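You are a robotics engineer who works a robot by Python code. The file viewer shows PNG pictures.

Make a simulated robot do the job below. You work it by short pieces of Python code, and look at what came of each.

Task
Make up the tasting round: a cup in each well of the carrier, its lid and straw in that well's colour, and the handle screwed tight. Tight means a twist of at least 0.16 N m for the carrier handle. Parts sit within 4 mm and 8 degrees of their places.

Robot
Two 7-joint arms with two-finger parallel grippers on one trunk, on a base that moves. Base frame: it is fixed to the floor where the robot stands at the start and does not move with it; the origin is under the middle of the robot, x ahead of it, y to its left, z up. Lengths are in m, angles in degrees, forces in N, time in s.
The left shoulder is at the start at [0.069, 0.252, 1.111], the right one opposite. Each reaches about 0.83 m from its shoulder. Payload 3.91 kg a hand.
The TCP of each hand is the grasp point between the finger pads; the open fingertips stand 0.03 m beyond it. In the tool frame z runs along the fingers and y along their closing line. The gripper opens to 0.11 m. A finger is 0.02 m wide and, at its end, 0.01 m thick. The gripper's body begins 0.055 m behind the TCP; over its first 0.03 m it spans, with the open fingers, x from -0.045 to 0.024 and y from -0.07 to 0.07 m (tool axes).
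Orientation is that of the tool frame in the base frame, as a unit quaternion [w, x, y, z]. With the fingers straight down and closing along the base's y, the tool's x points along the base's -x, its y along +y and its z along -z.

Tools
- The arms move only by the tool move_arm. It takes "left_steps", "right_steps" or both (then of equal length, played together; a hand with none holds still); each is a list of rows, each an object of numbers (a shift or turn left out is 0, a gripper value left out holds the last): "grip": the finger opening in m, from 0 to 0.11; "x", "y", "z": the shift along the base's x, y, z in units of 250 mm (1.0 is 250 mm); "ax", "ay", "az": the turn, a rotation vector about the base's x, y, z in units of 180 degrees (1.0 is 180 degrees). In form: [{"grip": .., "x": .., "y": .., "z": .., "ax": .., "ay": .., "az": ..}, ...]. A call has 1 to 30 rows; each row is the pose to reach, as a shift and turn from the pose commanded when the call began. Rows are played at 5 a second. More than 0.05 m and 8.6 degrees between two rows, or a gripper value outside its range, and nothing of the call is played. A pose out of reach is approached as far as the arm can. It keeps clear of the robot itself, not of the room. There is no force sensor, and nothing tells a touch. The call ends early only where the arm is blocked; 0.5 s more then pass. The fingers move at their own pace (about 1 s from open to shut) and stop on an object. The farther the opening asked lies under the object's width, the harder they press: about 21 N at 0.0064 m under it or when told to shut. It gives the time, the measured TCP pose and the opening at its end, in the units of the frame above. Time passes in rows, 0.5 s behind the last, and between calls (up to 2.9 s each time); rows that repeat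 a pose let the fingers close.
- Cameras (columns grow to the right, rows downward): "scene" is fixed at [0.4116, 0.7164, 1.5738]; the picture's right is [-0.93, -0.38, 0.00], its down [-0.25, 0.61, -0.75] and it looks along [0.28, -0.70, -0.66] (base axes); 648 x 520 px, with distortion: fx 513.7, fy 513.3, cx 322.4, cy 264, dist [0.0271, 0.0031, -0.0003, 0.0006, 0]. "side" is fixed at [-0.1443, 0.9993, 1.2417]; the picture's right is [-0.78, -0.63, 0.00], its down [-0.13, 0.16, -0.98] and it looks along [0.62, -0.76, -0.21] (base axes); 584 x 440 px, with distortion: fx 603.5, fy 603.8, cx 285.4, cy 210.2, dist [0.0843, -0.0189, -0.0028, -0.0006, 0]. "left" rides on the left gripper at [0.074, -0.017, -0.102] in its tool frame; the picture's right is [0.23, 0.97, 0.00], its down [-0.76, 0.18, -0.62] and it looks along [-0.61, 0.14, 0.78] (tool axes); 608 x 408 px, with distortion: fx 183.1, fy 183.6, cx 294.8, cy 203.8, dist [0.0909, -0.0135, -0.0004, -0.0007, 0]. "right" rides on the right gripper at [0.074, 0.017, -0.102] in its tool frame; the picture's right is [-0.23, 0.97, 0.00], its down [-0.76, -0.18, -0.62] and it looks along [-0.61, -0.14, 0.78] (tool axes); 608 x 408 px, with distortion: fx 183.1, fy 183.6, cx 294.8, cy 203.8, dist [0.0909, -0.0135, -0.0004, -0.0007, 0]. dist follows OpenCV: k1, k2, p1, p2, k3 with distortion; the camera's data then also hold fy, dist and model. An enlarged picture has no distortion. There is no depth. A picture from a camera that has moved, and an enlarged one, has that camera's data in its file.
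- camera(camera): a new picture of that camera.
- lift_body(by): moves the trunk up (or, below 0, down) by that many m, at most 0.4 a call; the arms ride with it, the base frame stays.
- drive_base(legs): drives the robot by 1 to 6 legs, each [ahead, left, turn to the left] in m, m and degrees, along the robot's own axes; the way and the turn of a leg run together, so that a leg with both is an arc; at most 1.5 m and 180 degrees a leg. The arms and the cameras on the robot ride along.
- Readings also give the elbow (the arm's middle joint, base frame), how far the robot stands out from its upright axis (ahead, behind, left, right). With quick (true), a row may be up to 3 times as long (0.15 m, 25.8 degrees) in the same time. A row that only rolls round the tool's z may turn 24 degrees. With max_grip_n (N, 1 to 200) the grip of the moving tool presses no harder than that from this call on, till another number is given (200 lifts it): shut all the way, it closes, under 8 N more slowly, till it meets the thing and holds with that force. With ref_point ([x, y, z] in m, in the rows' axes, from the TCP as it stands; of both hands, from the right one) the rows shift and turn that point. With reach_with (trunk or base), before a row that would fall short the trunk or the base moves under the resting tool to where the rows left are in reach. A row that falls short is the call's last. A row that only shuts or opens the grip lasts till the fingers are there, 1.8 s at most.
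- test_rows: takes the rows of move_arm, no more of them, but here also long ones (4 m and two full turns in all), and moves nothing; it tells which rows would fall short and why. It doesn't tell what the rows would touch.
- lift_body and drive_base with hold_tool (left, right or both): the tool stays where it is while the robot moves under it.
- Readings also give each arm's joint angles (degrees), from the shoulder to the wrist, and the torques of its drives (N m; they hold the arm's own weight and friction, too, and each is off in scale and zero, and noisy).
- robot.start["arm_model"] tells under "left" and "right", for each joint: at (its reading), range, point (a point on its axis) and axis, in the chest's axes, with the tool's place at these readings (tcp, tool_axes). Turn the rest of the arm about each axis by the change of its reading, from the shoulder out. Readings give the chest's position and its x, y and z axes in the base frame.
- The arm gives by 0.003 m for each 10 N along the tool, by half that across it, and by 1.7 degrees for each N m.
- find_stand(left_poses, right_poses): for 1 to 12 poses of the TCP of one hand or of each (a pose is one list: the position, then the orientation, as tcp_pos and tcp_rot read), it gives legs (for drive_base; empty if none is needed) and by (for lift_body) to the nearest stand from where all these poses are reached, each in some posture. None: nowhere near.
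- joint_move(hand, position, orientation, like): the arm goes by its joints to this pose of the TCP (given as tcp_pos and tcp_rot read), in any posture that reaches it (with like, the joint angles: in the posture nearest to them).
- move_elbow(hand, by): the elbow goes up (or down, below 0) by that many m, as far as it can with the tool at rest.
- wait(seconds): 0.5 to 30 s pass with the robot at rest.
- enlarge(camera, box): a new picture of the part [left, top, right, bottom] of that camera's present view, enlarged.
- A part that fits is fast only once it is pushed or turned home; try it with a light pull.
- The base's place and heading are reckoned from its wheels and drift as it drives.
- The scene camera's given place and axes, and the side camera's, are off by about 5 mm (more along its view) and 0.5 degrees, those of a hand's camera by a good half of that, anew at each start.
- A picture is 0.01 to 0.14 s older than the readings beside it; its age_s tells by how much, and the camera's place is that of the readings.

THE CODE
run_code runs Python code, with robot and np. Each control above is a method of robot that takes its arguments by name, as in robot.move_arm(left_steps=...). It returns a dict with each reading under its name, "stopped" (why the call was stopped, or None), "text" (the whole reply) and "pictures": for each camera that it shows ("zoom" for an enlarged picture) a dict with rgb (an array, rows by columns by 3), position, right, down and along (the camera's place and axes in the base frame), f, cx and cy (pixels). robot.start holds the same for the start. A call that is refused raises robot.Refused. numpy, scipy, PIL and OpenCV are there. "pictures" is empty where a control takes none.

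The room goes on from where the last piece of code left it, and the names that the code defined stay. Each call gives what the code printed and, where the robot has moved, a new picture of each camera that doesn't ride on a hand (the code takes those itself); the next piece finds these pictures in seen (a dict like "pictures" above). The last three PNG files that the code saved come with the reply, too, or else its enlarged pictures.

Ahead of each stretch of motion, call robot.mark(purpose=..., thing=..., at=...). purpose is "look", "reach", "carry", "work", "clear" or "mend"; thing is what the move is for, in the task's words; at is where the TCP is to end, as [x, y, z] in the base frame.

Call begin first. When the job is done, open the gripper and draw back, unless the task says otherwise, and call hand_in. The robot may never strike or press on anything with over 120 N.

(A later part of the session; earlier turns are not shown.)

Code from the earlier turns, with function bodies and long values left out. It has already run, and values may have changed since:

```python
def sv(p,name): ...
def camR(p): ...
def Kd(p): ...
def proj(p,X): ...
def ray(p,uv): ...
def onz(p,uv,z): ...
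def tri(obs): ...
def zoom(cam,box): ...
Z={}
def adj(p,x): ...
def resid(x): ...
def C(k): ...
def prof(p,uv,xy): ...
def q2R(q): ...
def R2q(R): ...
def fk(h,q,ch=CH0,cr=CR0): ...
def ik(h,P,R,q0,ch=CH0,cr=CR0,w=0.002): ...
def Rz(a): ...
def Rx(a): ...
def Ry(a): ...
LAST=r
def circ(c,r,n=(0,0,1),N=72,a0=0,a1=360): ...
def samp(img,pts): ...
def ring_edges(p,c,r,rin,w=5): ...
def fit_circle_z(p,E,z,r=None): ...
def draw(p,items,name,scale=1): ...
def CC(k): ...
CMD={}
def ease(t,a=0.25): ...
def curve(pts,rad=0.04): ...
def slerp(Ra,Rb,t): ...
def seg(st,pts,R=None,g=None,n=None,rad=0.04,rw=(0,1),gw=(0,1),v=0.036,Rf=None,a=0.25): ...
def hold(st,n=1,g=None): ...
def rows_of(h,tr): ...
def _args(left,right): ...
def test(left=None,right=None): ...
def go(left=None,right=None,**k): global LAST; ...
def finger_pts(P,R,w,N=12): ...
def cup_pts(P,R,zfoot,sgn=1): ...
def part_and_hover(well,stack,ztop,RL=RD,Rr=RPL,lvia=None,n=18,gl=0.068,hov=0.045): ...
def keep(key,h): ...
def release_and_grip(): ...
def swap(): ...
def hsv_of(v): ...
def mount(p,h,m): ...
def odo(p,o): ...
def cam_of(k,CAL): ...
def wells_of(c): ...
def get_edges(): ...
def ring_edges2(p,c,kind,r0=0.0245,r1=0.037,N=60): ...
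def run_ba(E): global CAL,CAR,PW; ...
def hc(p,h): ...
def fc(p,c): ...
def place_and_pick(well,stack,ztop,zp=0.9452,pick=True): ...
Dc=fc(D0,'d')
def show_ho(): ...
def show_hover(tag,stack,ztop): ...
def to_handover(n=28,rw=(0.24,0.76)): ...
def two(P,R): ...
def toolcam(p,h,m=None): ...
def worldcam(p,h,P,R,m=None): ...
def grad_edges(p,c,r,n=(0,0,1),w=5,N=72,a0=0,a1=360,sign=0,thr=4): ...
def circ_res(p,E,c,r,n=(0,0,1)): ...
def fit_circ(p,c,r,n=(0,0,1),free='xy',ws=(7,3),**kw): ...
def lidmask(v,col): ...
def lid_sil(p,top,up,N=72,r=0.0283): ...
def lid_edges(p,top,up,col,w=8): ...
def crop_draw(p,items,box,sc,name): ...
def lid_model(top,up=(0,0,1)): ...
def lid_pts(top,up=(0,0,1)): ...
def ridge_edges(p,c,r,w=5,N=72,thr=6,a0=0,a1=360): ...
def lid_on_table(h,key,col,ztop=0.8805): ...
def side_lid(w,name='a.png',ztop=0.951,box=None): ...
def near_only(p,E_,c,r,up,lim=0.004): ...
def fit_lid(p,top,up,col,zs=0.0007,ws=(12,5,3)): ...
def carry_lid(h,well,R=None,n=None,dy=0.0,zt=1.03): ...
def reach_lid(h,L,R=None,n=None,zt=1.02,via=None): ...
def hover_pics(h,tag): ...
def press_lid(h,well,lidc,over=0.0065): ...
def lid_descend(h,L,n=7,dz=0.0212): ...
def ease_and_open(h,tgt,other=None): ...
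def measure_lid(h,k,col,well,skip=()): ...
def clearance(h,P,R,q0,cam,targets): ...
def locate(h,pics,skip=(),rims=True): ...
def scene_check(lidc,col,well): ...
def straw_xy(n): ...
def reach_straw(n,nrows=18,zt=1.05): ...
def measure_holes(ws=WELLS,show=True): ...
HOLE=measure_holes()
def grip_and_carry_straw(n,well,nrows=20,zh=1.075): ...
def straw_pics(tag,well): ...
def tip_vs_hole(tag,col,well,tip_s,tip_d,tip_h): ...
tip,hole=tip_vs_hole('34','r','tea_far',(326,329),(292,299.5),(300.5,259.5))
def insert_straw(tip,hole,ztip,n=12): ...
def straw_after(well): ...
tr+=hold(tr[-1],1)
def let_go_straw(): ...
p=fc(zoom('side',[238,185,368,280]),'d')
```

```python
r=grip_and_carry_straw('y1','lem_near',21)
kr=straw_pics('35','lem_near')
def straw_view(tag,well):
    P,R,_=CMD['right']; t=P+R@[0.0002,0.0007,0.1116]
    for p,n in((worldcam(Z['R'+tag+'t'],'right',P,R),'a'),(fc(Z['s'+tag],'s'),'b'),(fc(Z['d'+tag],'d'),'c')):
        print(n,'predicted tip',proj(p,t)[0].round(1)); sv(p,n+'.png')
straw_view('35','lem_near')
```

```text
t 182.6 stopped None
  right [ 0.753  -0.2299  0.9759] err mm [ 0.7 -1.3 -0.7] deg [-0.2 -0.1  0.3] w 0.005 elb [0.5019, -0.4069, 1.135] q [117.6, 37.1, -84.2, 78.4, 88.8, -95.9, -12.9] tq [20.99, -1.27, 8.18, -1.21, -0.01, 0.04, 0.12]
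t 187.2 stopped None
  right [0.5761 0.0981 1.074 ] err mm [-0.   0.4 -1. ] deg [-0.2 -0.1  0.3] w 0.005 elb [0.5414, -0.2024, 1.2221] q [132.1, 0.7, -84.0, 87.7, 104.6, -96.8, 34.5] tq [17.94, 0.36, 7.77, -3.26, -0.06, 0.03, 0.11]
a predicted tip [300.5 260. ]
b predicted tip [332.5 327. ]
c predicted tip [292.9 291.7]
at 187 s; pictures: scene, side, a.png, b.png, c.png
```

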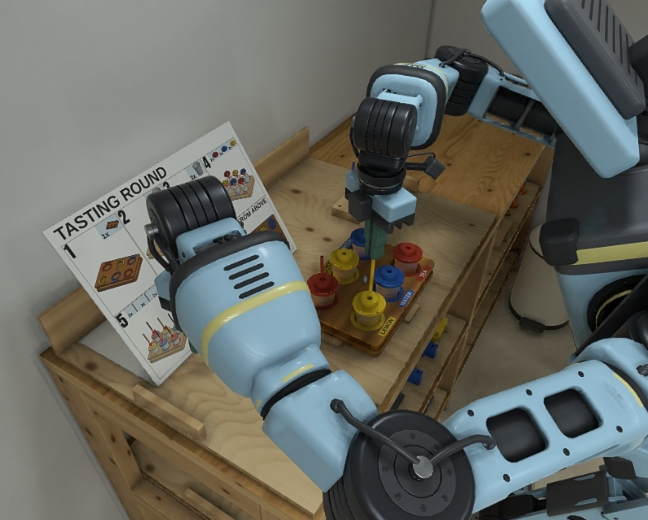

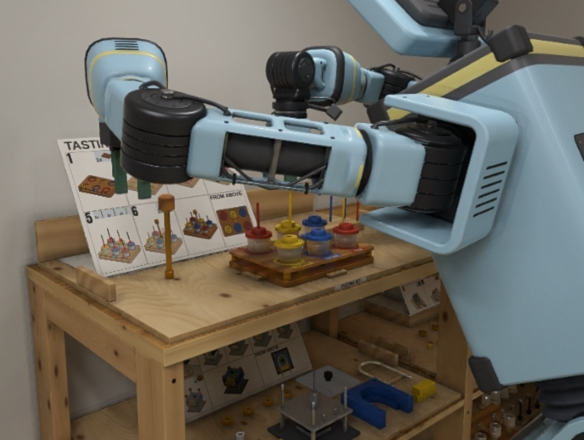

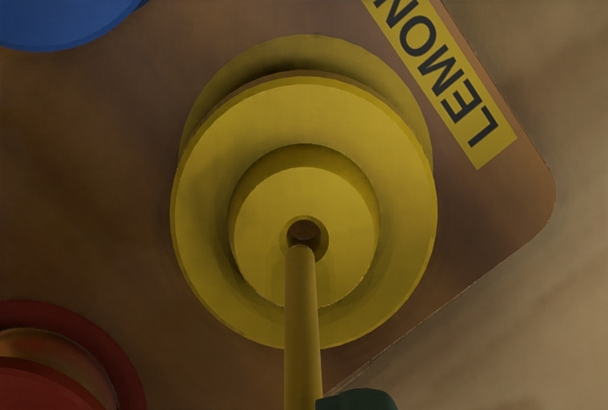

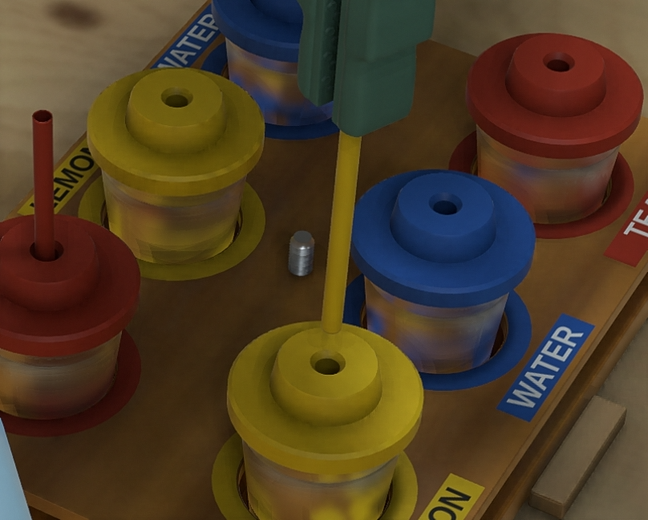

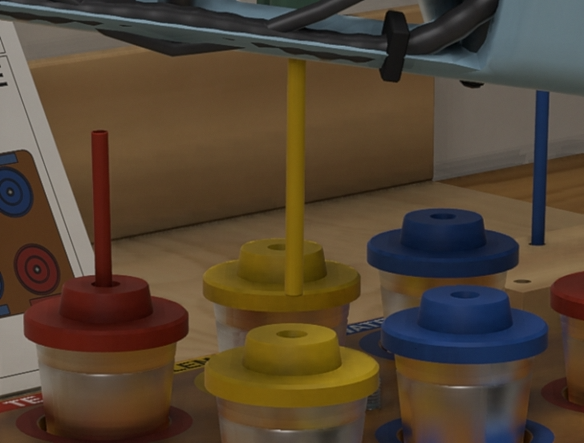

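```python
tip,hole=tip_vs_hole('35','y','lem_near',(331,327.5),(293.5,294),(300.3,259.5))
```

```text
hole [0.576  0.0981 0.9498] seen by hand [-0.6  0.1  1.4] 0.37 0.13
tip [0.5761 0.0972 0.9624] [0.0001 0.0001 0.0001] hole-tip [ -0.01   0.97 -12.59] tip in tool [0.0005 0.0007 0.1112]
at 187 s; pictures: a.png
```

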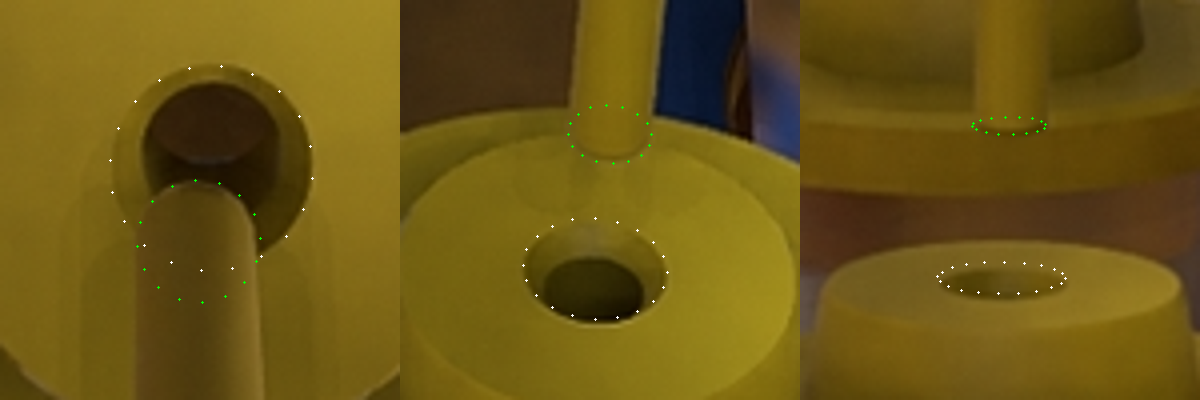

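```python
r=go(None,insert_straw(tip,hole,0.8855)); straw_after('lem_near')
assert r['right_tcp_pos'][2]-CMD['right'][0][2]<0.005
let_go_straw()
r=go(None,reach_straw('y2',21,1.062))
sv(zoom('right',[205,70,390,220]),'c.png')
```

```text
t 189.9 stopped None
  right [0.5757 0.1004 0.9999] err mm [-0.4  1.8  1.8] deg [-0.2 -0.2  0.3] w 0.005 elb [0.5478, -0.2096, 1.178] q [125.1, 1.2, -88.7, 91.4, 97.8, -91.4, 36.2] tq [16.18, -0.46, 6.06, -2.22, -0.14, 0.14, 0.13]
t 190.7 stopped None
  right [0.5766 0.0994 0.9987] err mm [0.5 0.8 0.6] deg [-0.2 -0.2  0.3] w 0.0281 elb [0.5488, -0.205, 1.1798] q [124.9, 1.2, -88.8, 91.5, 97.7, -91.2, 36.3] tq [18.07, 0.47, 8.31, -2.19, -0.06, -0.04, 0.14]
t 195.2 stopped None
  right [ 0.7001 -0.2754  0.9759] err mm [ 1.1 -0.1 -0.7] deg [-0.2 -0.2  0.3] w 0.0281 elb [0.4571, -0.4672, 1.1477] q [122.7, 50.0, -90.3, 93.7, 93.3, -93.3, -10.3] tq [18.2, -1.36, 8.43, -1.72, -0.11, 0.06, 0.16]
at 195 s; pictures: scene, side, b.png, a.png, c.png
```

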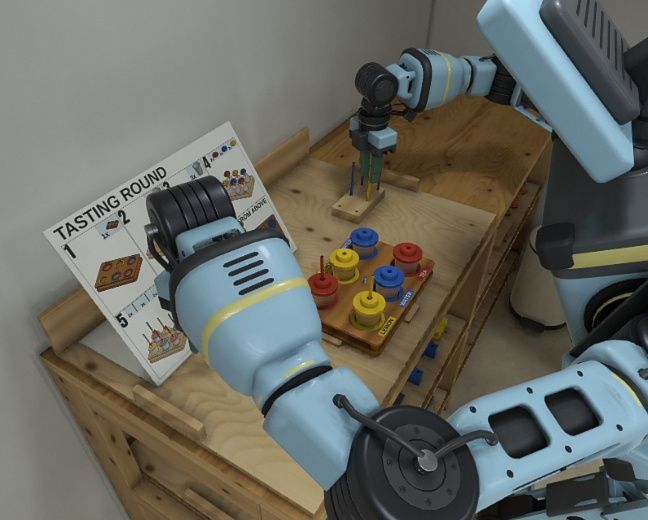

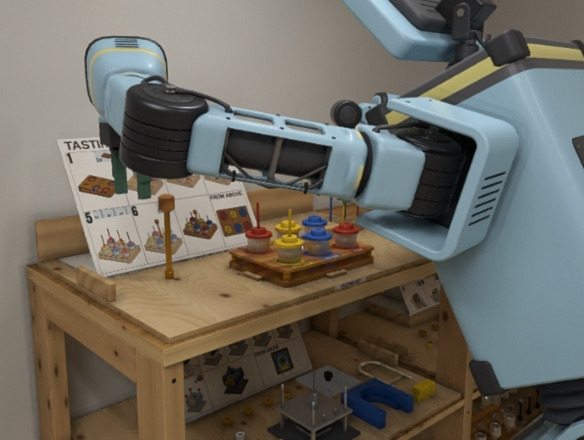

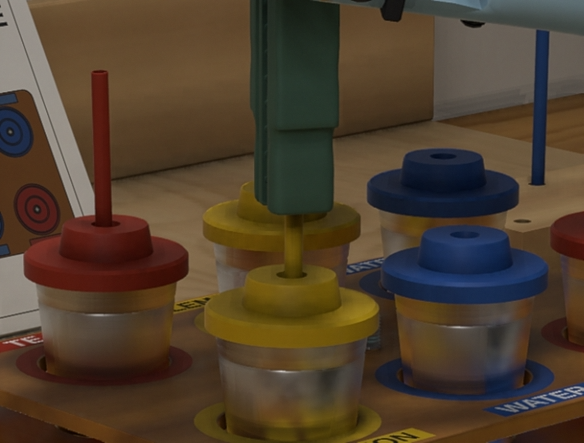

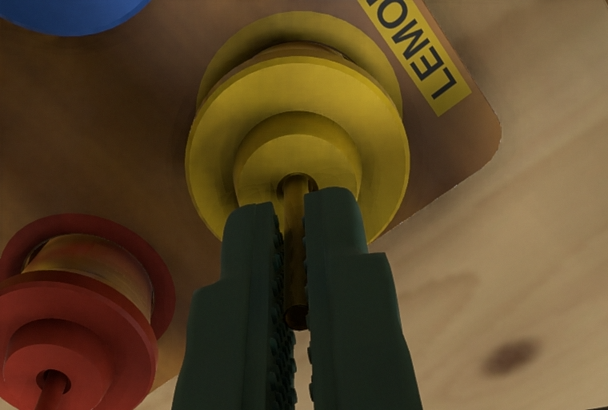

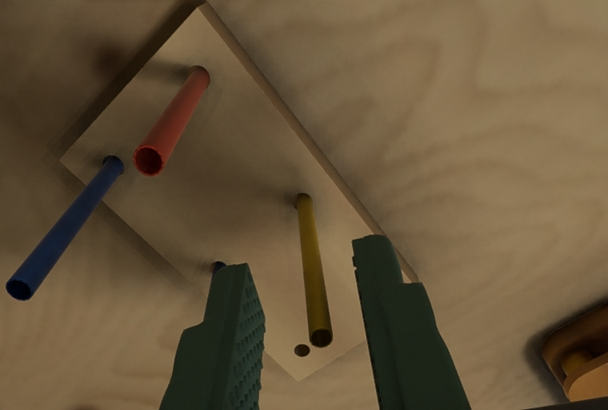

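```python
r=grip_and_carry_straw('y2','lem_far',19)
kr=straw_pics('36','lem_far'); straw_view('36','lem_far')
```

```text
t 197.0 stopped None
  right [ 0.6984 -0.2747  0.9762] err mm [-0.6  0.6 -0.4] deg [-0.2 -0.2  0.3] w 0.0052 elb [0.4571, -0.4672, 1.1477] q [122.7, 49.9, -90.2, 93.8, 93.1, -93.3, -10.1] tq [18.08, -1.37, 8.22, -1.45, -0.03, 0.08, 0.15]
t 201.2 stopped None
  right [0.6586 0.0019 1.0755] err mm [0.5 0.8 0.5] deg [-0.1 -0.3  0.3] w 0.0052 elb [0.539, -0.2771, 1.2133] q [132.0, 13.3, -85.7, 84.4, 103.0, -98.8, 18.6] tq [19.37, 0.27, 7.87, -2.77, -0.07, 0.03, 0.19]
a predicted tip [300.5 260. ]
b predicted tip [328.4 325.4]
c predicted tip [295.  299.2]
at 201 s; pictures: scene, side, a.png, b.png, c.png
```

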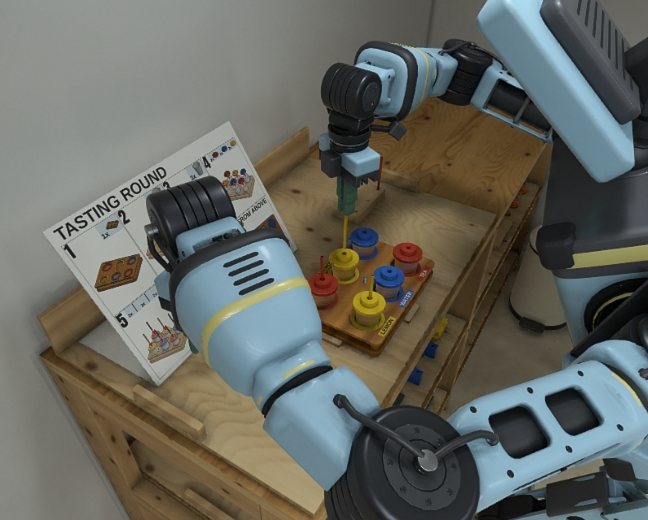

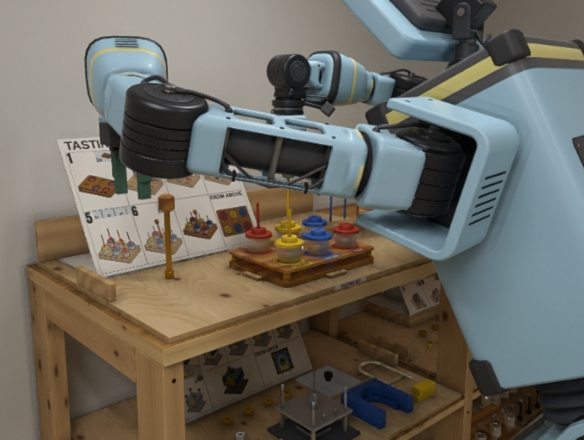

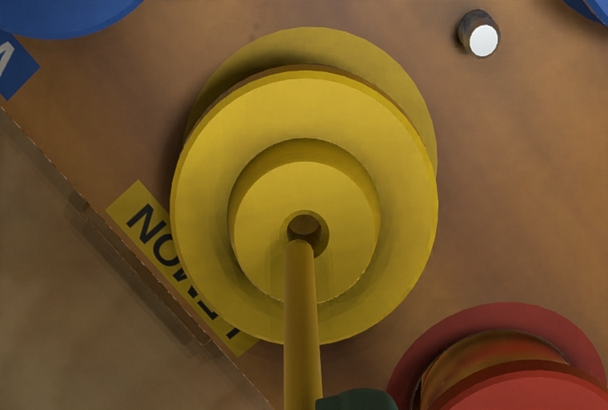

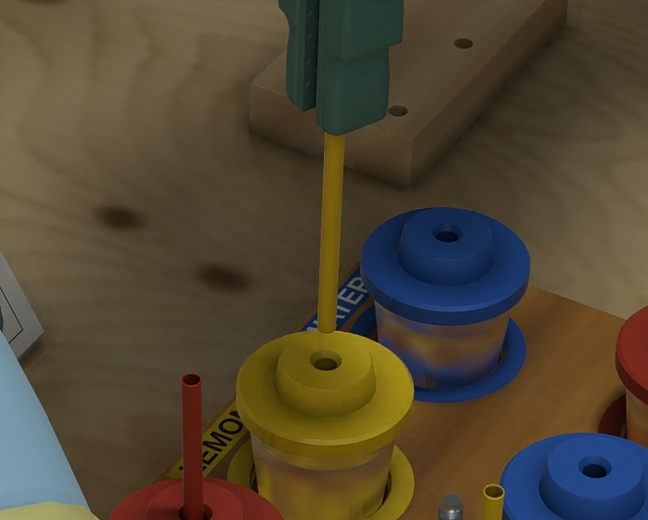

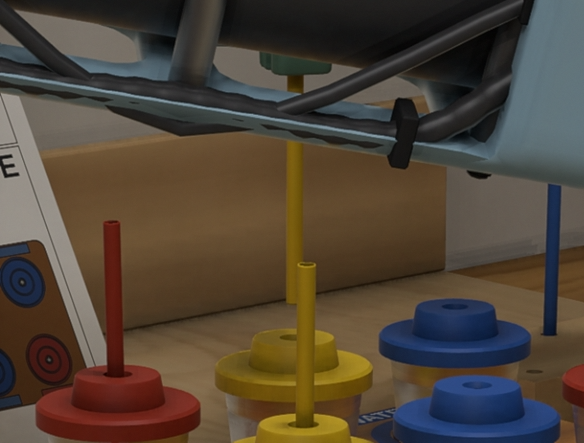

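```python
tip,hole=tip_vs_hole('36','y','lem_far',(326.7,326.5),(294,301.5),(299.6,255))
```

```text
hole [0.6579 0.0017 0.9498] seen by hand [-0.8 -0.4  1.2] 0.37 0.16
tip [0.6583 0.0008 0.9623] [0.     0.0001 0.0001] hole-tip [ -0.38   0.91 -12.53] tip in tool [0.0011 0.0007 0.1115]
at 201 s; pictures: a.png
```

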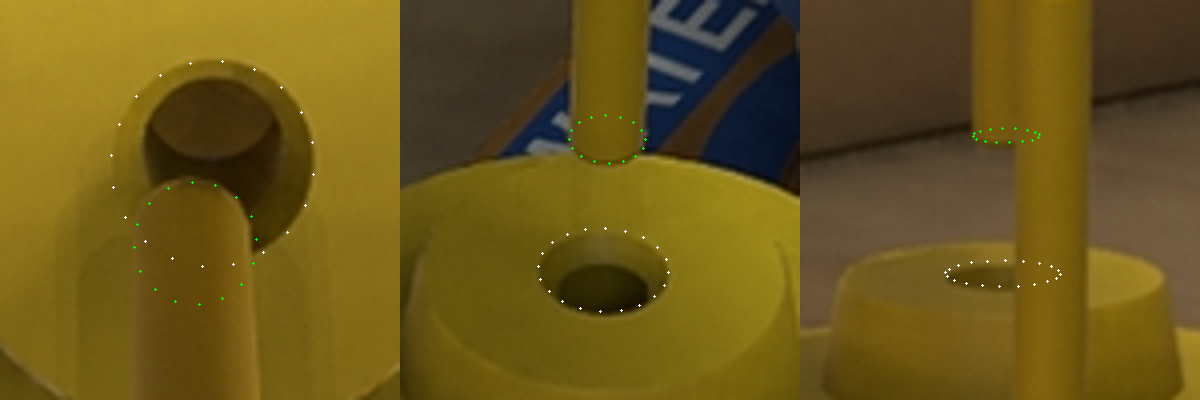

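```python
r=go(None,insert_straw(tip,hole,0.8855)); straw_after('lem_far')
assert r['right_tcp_pos'][2]-CMD['right'][0][2]<0.005
let_go_straw()
r=go(None,reach_straw('b1',19,1.062))
sv(zoom('right',[205,70,390,220]),'c.png')
```

```text
t 203.9 stopped None
  right [0.6582 0.0015 1.0005] err mm [ 0.4 -0.5  2.3] deg [-0.1 -0.3  0. ] w 0.0052 elb [0.545, -0.2856, 1.174] q [125.7, 14.5, -89.7, 88.8, 97.4, -92.6, 20.3] tq [16.99, -1.16, 6.18, -2.2, -0.06, 0.03, 0.14]
t 204.7 stopped None
  right [0.6576 0.0013 0.9986] err mm [-0.2 -0.7  0.4] deg [-0.1 -0.3  0.2] w 0.0281 elb [0.5475, -0.2865, 1.1676] q [125.4, 14.6, -89.8, 89.0, 97.2, -92.3, 20.4] tq [20.5, -0.12, 8.5, -2.22, -0.03, 0.04, 0.13]
t 209.0 stopped None
  right [ 0.7444 -0.2827  0.9773] err mm [1.1 0.3 0.7] deg [-0.2 -0.1  0.2] w 0.0281 elb [0.4818, -0.444, 1.1475] q [122.0, 44.2, -90.0, 80.7, 92.4, -93.5, -17.5] tq [19.46, -1.19, 7.73, -1.5, -0.1, 0.12, 0.15]
at 209 s; pictures: scene, side, b.png, a.png, c.png
```

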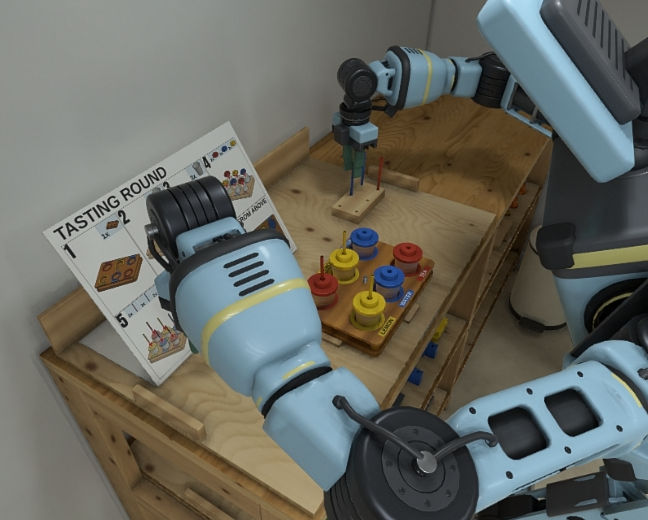

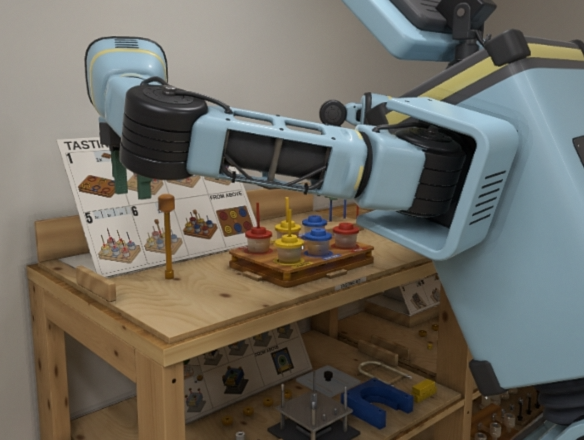

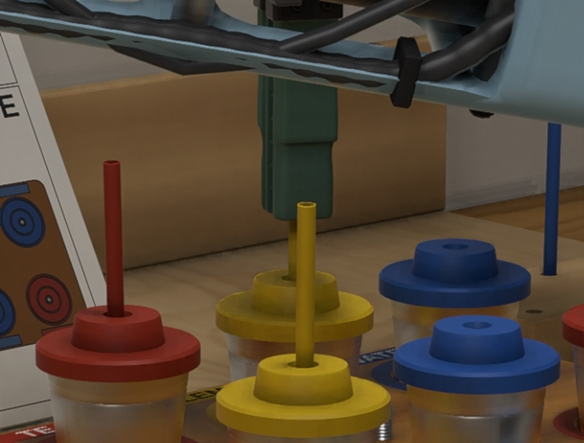

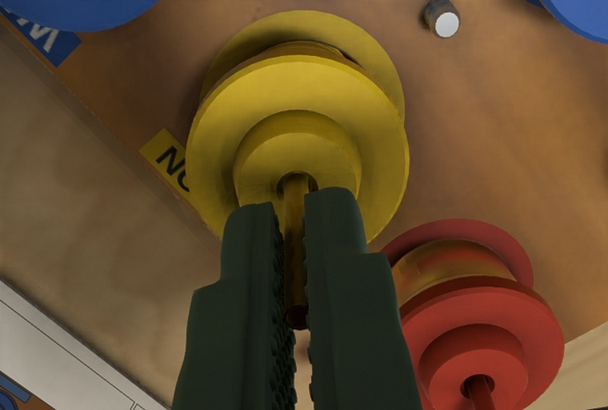

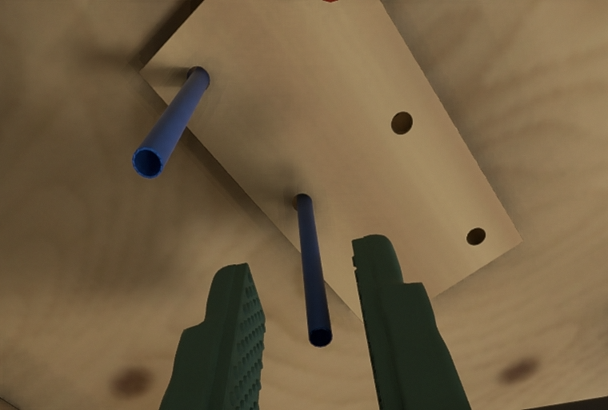

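```python
for w in('wat_near','tea_near','wat_far'): HOLE[w]=HOLE[w]+[-0.0002,0.0006,0]
r=grip_and_carry_straw('b1','wat_near',20)
kr=straw_pics('37','wat_near'); straw_view('37','wat_near')
```

```text
t 210.5 stopped None
  right [ 0.7444 -0.2828  0.9772] err mm [1.1 0.2 0.6] deg [-0.1 -0.2  0.2] w 0.0052 elb [0.4818, -0.444, 1.1475] q [122.0, 44.2, -90.0, 80.7, 92.4, -93.5, -17.5] tq [20.06, -1.7, 8.2, -1.47, -0.11, 0.05, 0.16]
t 214.8 stopped None
  right [0.5646 0.0185 1.0744] err mm [ 0.7 -0.2 -0.6] deg [-0.1 -0.2  0.2] w 0.0049 elb [0.5381, -0.2842, 1.2274] q [135.0, 14.5, -84.7, 102.6, 108.3, -95.6, 35.7] tq [17.41, 0.55, 7.98, -3.31, -0.05, 0.03, 0.09]
a predicted tip [300.5 260. ]
b predicted tip [332.2 325.6]
c predicted tip [291.7 297.1]
at 215 s; pictures: scene, side, a.png, b.png, c.png
```

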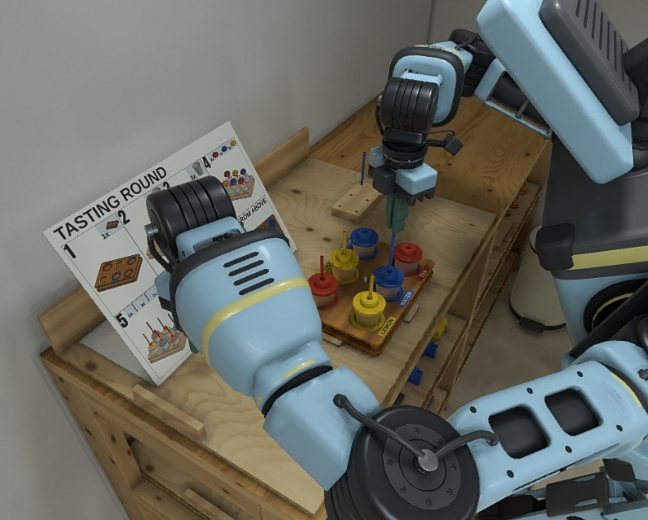

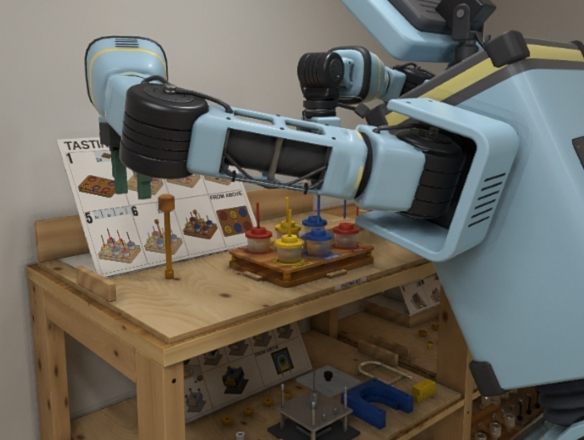

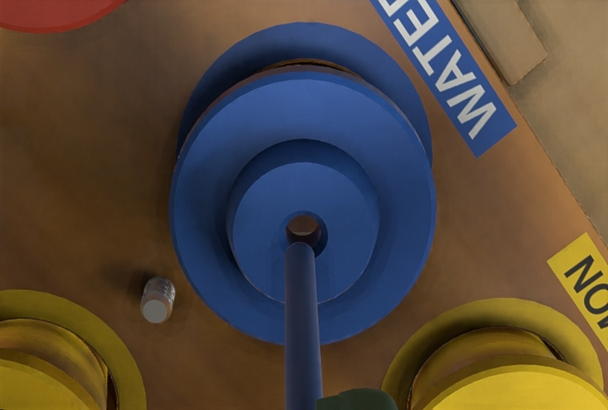

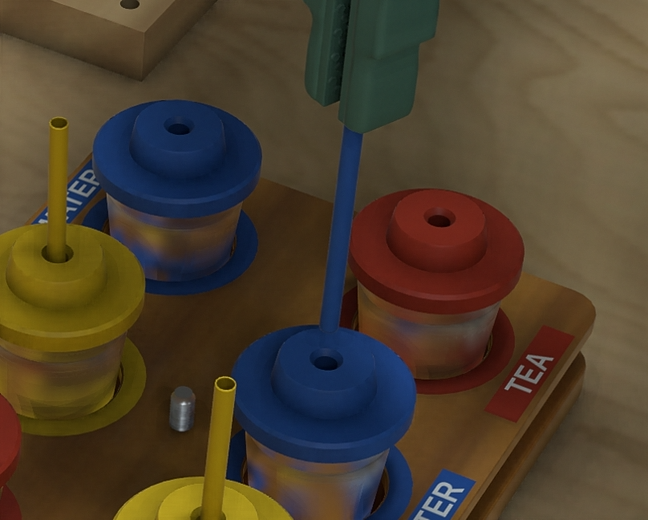

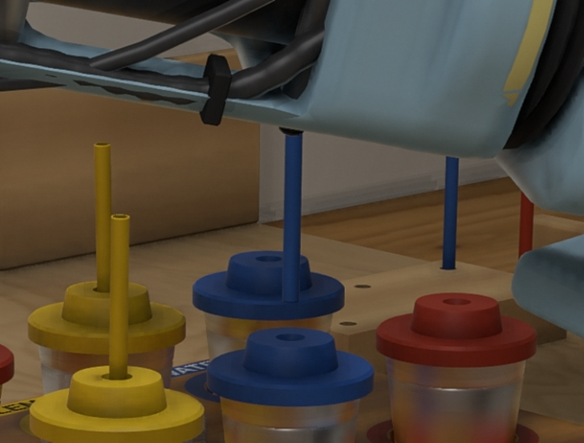

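```python
tip,hole=tip_vs_hole('37','b','wat_near',(329,326),(290,300.5),(300.3,257.5))
```

```text
hole [0.5639 0.0187 0.9498] seen by hand [-1.2  0.3  0.9] 0.37 0.26
tip [0.5644 0.0182 0.962 ] [0.0002 0.0002 0.    ] hole-tip [ -0.44   0.41 -12.24] tip in tool [0.0006 0.0007 0.1121]
at 215 s; pictures: a.png
```

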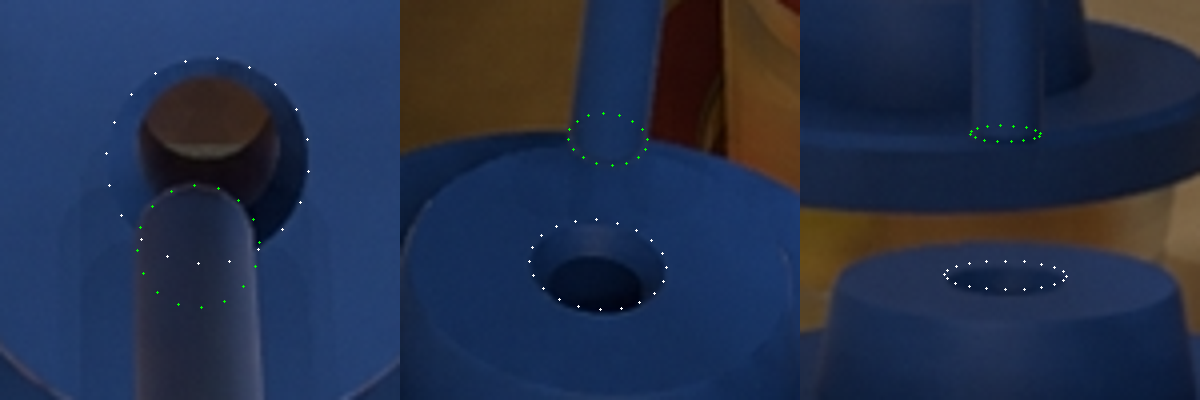

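```python
r=go(None,insert_straw(tip,hole,0.8855)); straw_after('wat_near')
assert r['right_tcp_pos'][2]-CMD['right'][0][2]<0.005
let_go_straw()
r=go(None,reach_straw('r2',20,1.062))
sv(zoom('right',[205,70,390,220]),'c.png')
```

```text
t 217.5 stopped None
  right [0.5643 0.0194 1.0014] err mm [0.9 0.3 2.9] deg [-0.1 -0.3  0.2] w 0.0049 elb [0.5446, -0.2886, 1.1888] q [130.2, 15.1, -90.6, 106.9, 101.7, -89.2, 37.7] tq [15.35, -0.98, 5.75, -2.3, 0.01, 0.06, 0.15]
t 218.1 stopped None
  right [0.5636 0.0183 0.9984] err mm [ 0.2 -0.8 -0.1] deg [-0.1 -0.3  0.2] w 0.0283 elb [0.5434, -0.2887, 1.1872] q [130.0, 15.0, -90.9, 107.1, 101.4, -88.9, 37.8] tq [17.41, 0.48, 8.14, -2.57, 0.02, -0.02, 0.16]
t 222.6 stopped None
  right [ 0.6901 -0.3306  0.9763] err mm [-0.2 -0.7 -0.3] deg [-0.1 -0.3  0.2] w 0.0283 elb [0.4279, -0.4939, 1.147] q [124.3, 56.6, -91.3, 94.0, 93.5, -93.7, -16.6] tq [17.99, -1.45, 8.65, -1.25, 0.0, -0.02, 0.15]
at 223 s; pictures: scene, side, b.png, a.png, c.png
```

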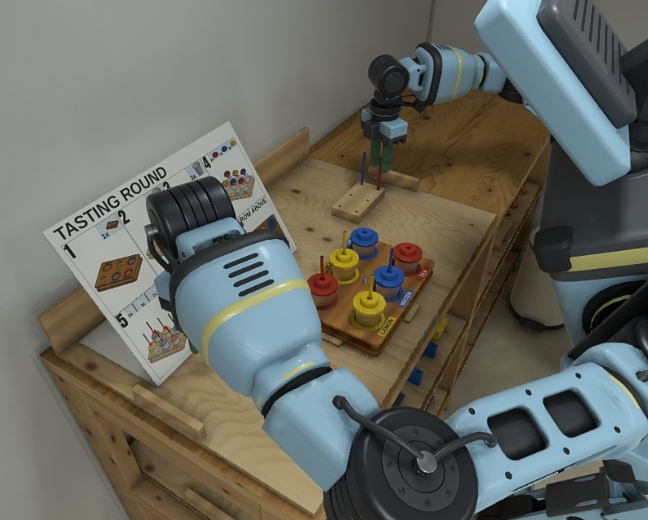

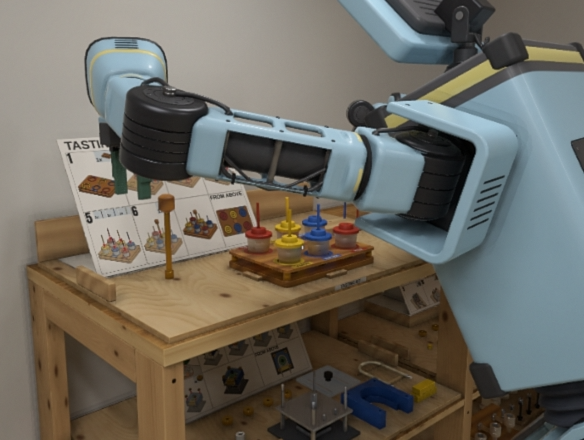

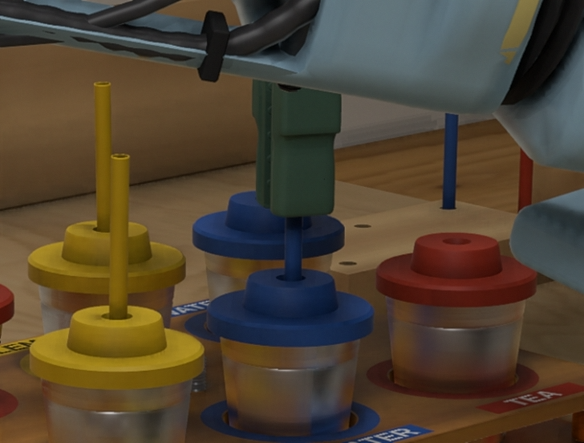

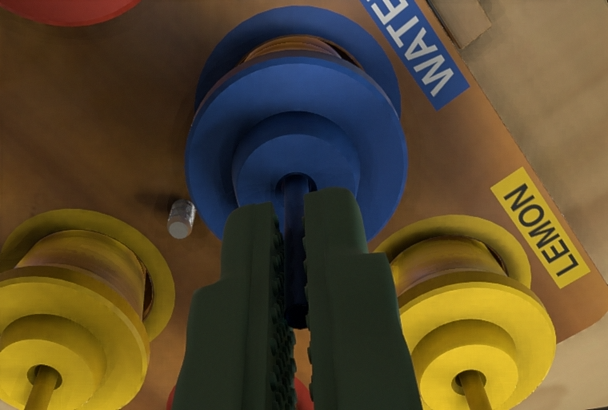

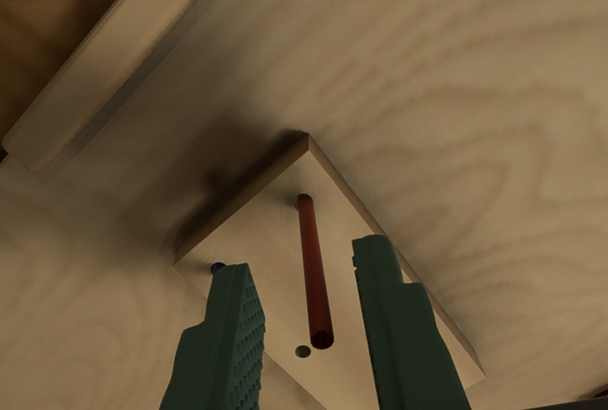

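```python
r=grip_and_carry_straw('r2','tea_near',19)
kr=straw_pics('38','tea_near'); straw_view('38','tea_near')
```

```text
t 224.0 stopped None
  right [ 0.69   -0.3306  0.9765] err mm [-0.3 -0.7 -0.1] deg [-0.1 -0.3  0.2] w 0.0049 elb [0.4279, -0.4939, 1.147] q [124.3, 56.7, -91.3, 94.0, 93.4, -93.7, -16.6] tq [17.31, -1.79, 8.22, -1.65, -0.11, 0.0, 0.15]
t 228.1 stopped None
  right [ 0.5501 -0.0611  1.0741] err mm [ 0.7  0.7 -0.9] deg [-0.1 -0.3  0.2] w 0.0052 elb [0.5111, -0.3644, 1.2237] q [137.4, 28.6, -84.8, 114.7, 111.2, -95.9, 33.9] tq [16.37, -1.27, 7.4, -3.51, -0.05, 0.04, 0.16]
a predicted tip [300.5 260. ]
b predicted tip [333.5 327.1]
c predicted tip [296.4 299.4]
at 228 s; pictures: scene, side, a.png, b.png, c.png
```

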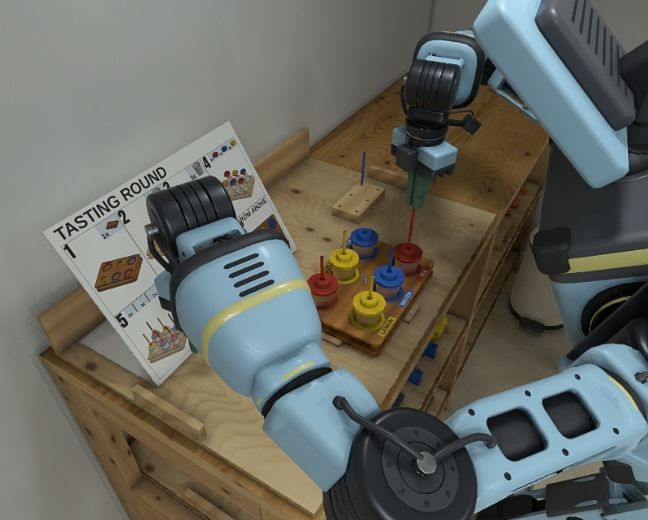

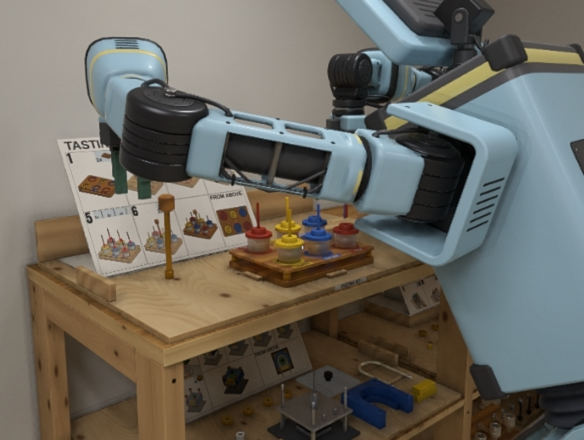

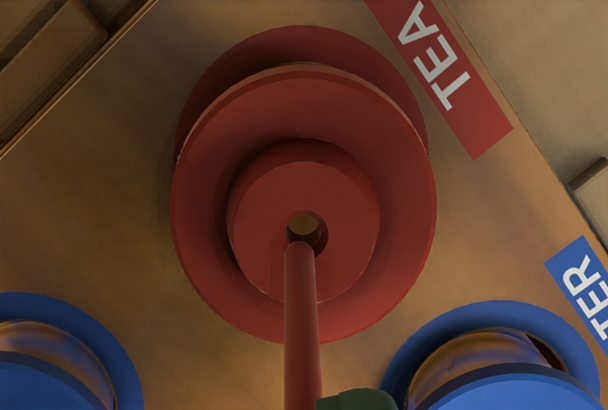

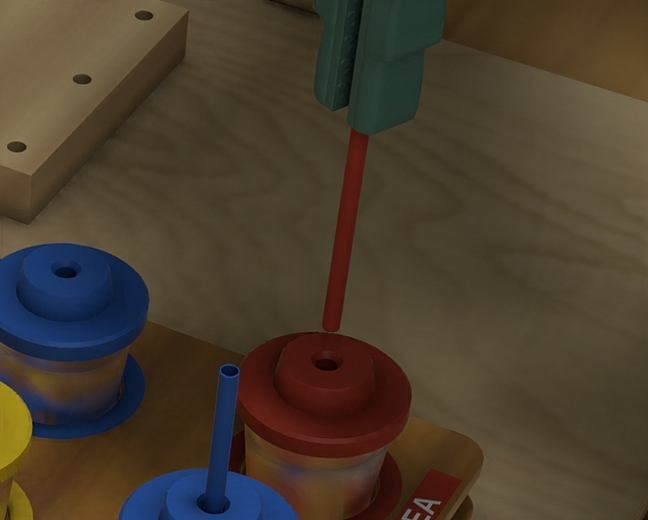

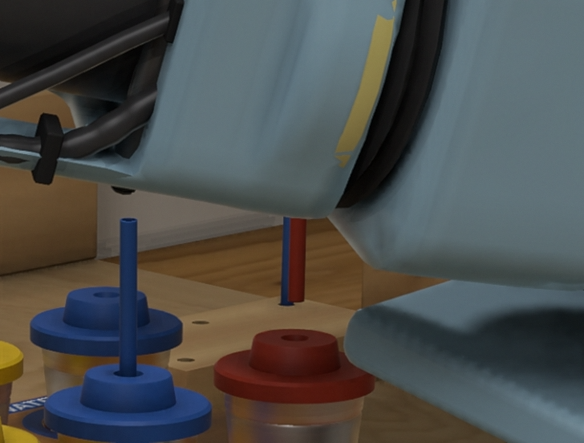

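```python
tip,hole=tip_vs_hole('38','r','tea_near',(330.8,326.5),(296,300.5),(299.8,256.5))
```

```text
hole [ 0.5494 -0.0616  0.9498] seen by hand [-0.8  0.   0.6] 0.44 0.21
tip [ 0.5497 -0.0624  0.9627] [0.0001 0.0001 0.0001] hole-tip [ -0.26   0.75 -12.94] tip in tool [0.001  0.0007 0.1116]
at 228 s; pictures: a.png
```

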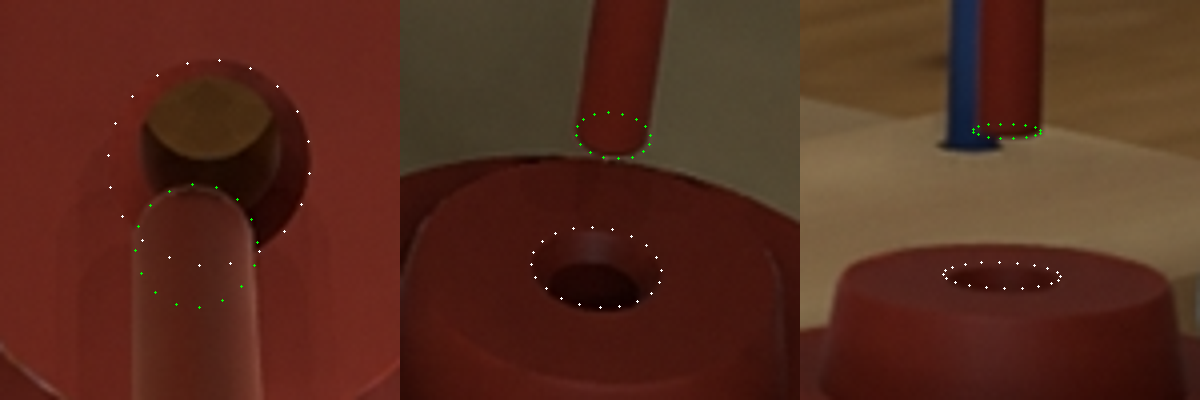

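```python
r=go(None,insert_straw(tip,hole,0.8855)); straw_after('tea_near')
assert r['right_tcp_pos'][2]-CMD['right'][0][2]<0.005
let_go_straw()
r=go(None,reach_straw('b2',19,1.062))
sv(zoom('right',[205,70,390,220]),'c.png')
```

```text
t 230.8 stopped None
  right [ 0.5505 -0.0612  1.0009] err mm [ 1.3 -0.2  3.1] deg [-0.3 -0.3  0.3] w 0.0052 elb [0.5187, -0.3687, 1.1873] q [130.9, 29.4, -90.4, 119.3, 102.2, -89.9, 35.8] tq [13.89, -2.27, 5.39, -2.34, 0.01, 0.12, 0.18]
t 231.6 stopped None
  right [ 0.5498 -0.0618  0.9979] err mm [ 0.6 -0.8  0.1] deg [-0.3 -0.3  0.3] w 0.0283 elb [0.5198, -0.3677, 1.1831] q [130.6, 29.4, -90.7, 119.5, 101.8, -89.6, 36.0] tq [16.67, -0.43, 7.88, -2.95, -0.07, 0.03, 0.14]
t 235.7 stopped None
  right [ 0.7353 -0.3384  0.9758] err mm [ 0.4 -0.4 -0.8] deg [-0.1 -0.2  0.2] w 0.0283 elb [0.4551, -0.4707, 1.1439] q [124.3, 50.5, -92.0, 81.0, 93.3, -93.3, -23.5] tq [18.91, -1.28, 8.22, -1.4, -0.1, 0.05, 0.12]
at 236 s; pictures: scene, side, b.png, a.png, c.png
```

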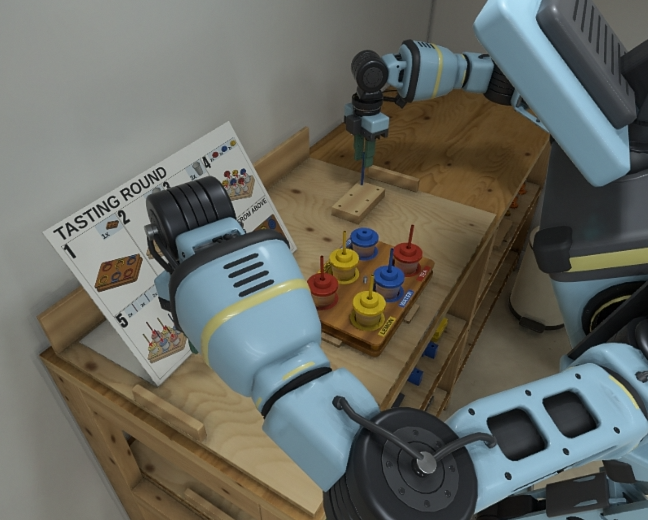

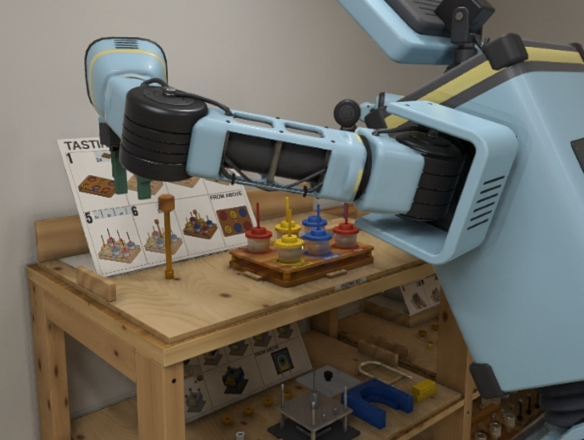

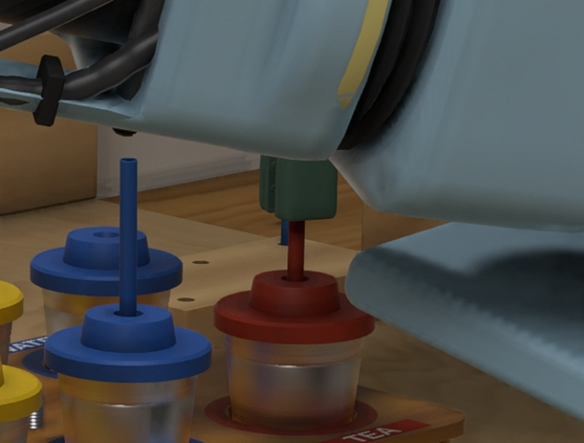

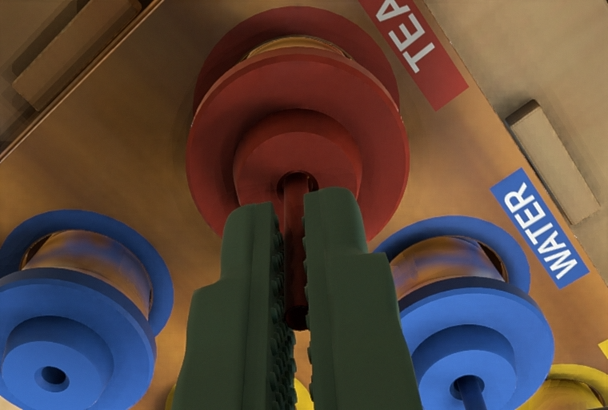

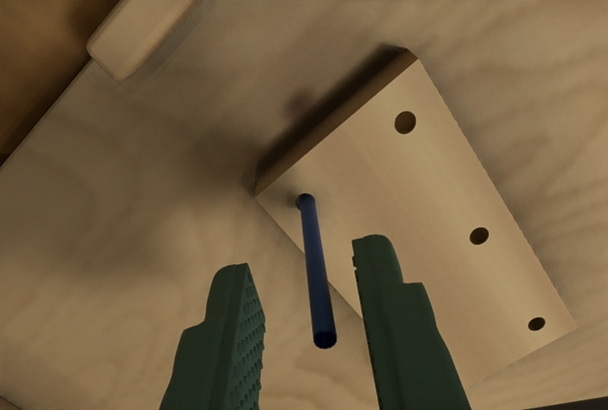

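```python
r=grip_and_carry_straw('b2','wat_far',18)
kr=straw_pics('39','wat_far'); straw_view('39','wat_far')
```

```text
t 237.3 stopped None
  right [ 0.7351 -0.3379  0.9773] err mm [0.2 0.1 0.7] deg [-0.1 -0.2  0.2] w 0.0052 elb [0.4551, -0.4707, 1.1439] q [124.3, 50.6, -92.0, 81.2, 93.3, -93.2, -23.3] tq [19.3, -1.87, 7.96, -1.55, -0.09, -0.01, 0.1]
t 241.2 stopped None
  right [ 0.6427 -0.077   1.0749] err mm [-0.5 -0.4 -0.1] deg [-0.1 -0.2  0.2] w 0.0053 elb [0.5205, -0.3544, 1.2088] q [133.7, 26.8, -86.2, 96.7, 105.1, -99.0, 17.5] tq [18.75, -0.35, 7.84, -2.87, -0.1, 0.0, 0.21]
a predicted tip [300.5 260. ]
b predicted tip [331.8 331. ]
c predicted tip [294.2 300.4]
at 241 s; pictures: scene, side, a.png, b.png, c.png
```

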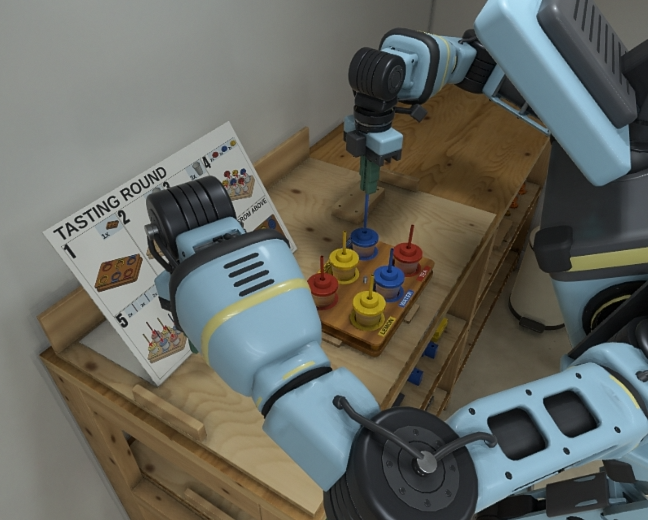

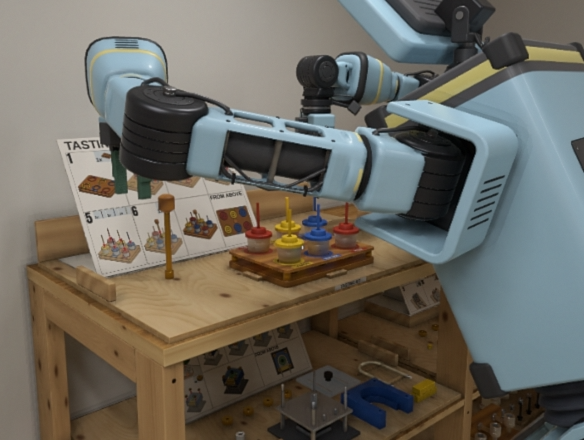

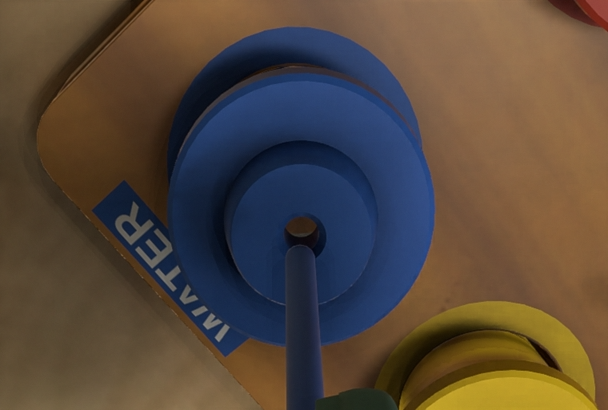

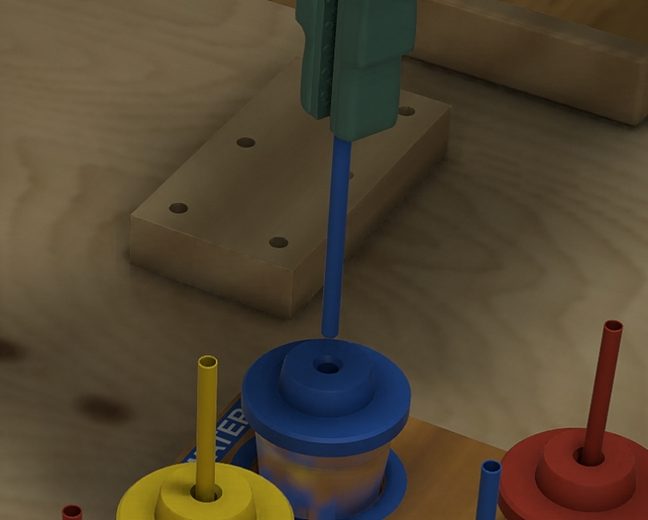

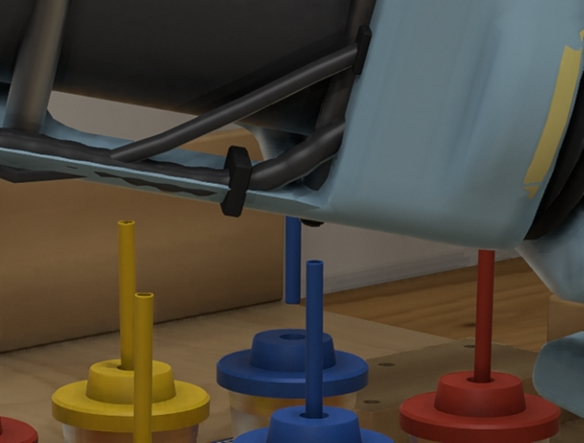

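```python
tip,hole=tip_vs_hole('39','b','wat_far',(330.2,332.5),(292.7,302.5),(301,260))
Z['d40']=zoom('side',[110,188,240,288]); sv(Z['d40'],'b.png')
Z['L40']=robot.camera(camera='left')['pictures']['left']; sv(Z['L40'],'c.png')
print(LAST['text'])
```

```text
hole [ 0.6432 -0.0764  0.9498] seen by hand [-0.6  0.1  0.9] 0.31 0.16
tip [ 0.6432 -0.0764  0.9625] [0.0002 0.0001 0.0001] hole-tip [ -0.05  -0.01 -12.73] tip in tool [0.0002 0.0009 0.1116]
clock: 241.2
left_tcp_pos: [0.6907, 0.381, 1.0842]
left_tcp_rot: [-0.002, -0.675, 0.738, -0.001]
left_width: 0.0604
left_joint angles: [133.5, 53.6, -86.5, 86.6, 98.8, -106.4, 119.2]
left_joint torques: [17.92, -0.92, 8.34, -0.15, 0.29, 0.18, 0.05]
left_elbow: [0.4334, 0.523, 1.1828]
right_tcp_pos: [0.6427, -0.077, 1.0749]
right_tcp_rot: [0.001, -0.455, 0.89, -0.001]
right_width: 0.0053
right_joint angles: [133.7, 26.8, -86.2, 96.7, 105.1, -99.0, 17.5]
right_joint torques: [18.75, -0.35, 7.84, -2.87, -0.1, 0.0, 0.21]
right_elbow: [0.5205, -0.3544, 1.2088]
right joints allow a turn about the tool's z of: [160.0, -190.0]
trunk travel left (down, up): [-0.386, 0.128]
robot x, y, heading: [0.1527, 0.0179, 0.3]
stands out: [0.596, 0.296, 0.57, 0.44]
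chest position: [0.2033, 0.0201, 1.132]
chest axes: [[0.8829, 0.0025, -0.4696], [-0.0028, 1.0, 0.0], [0.4696, 0.0014, 0.8829]]
at 241 s; pictures: a.png, b.png, c.png
```

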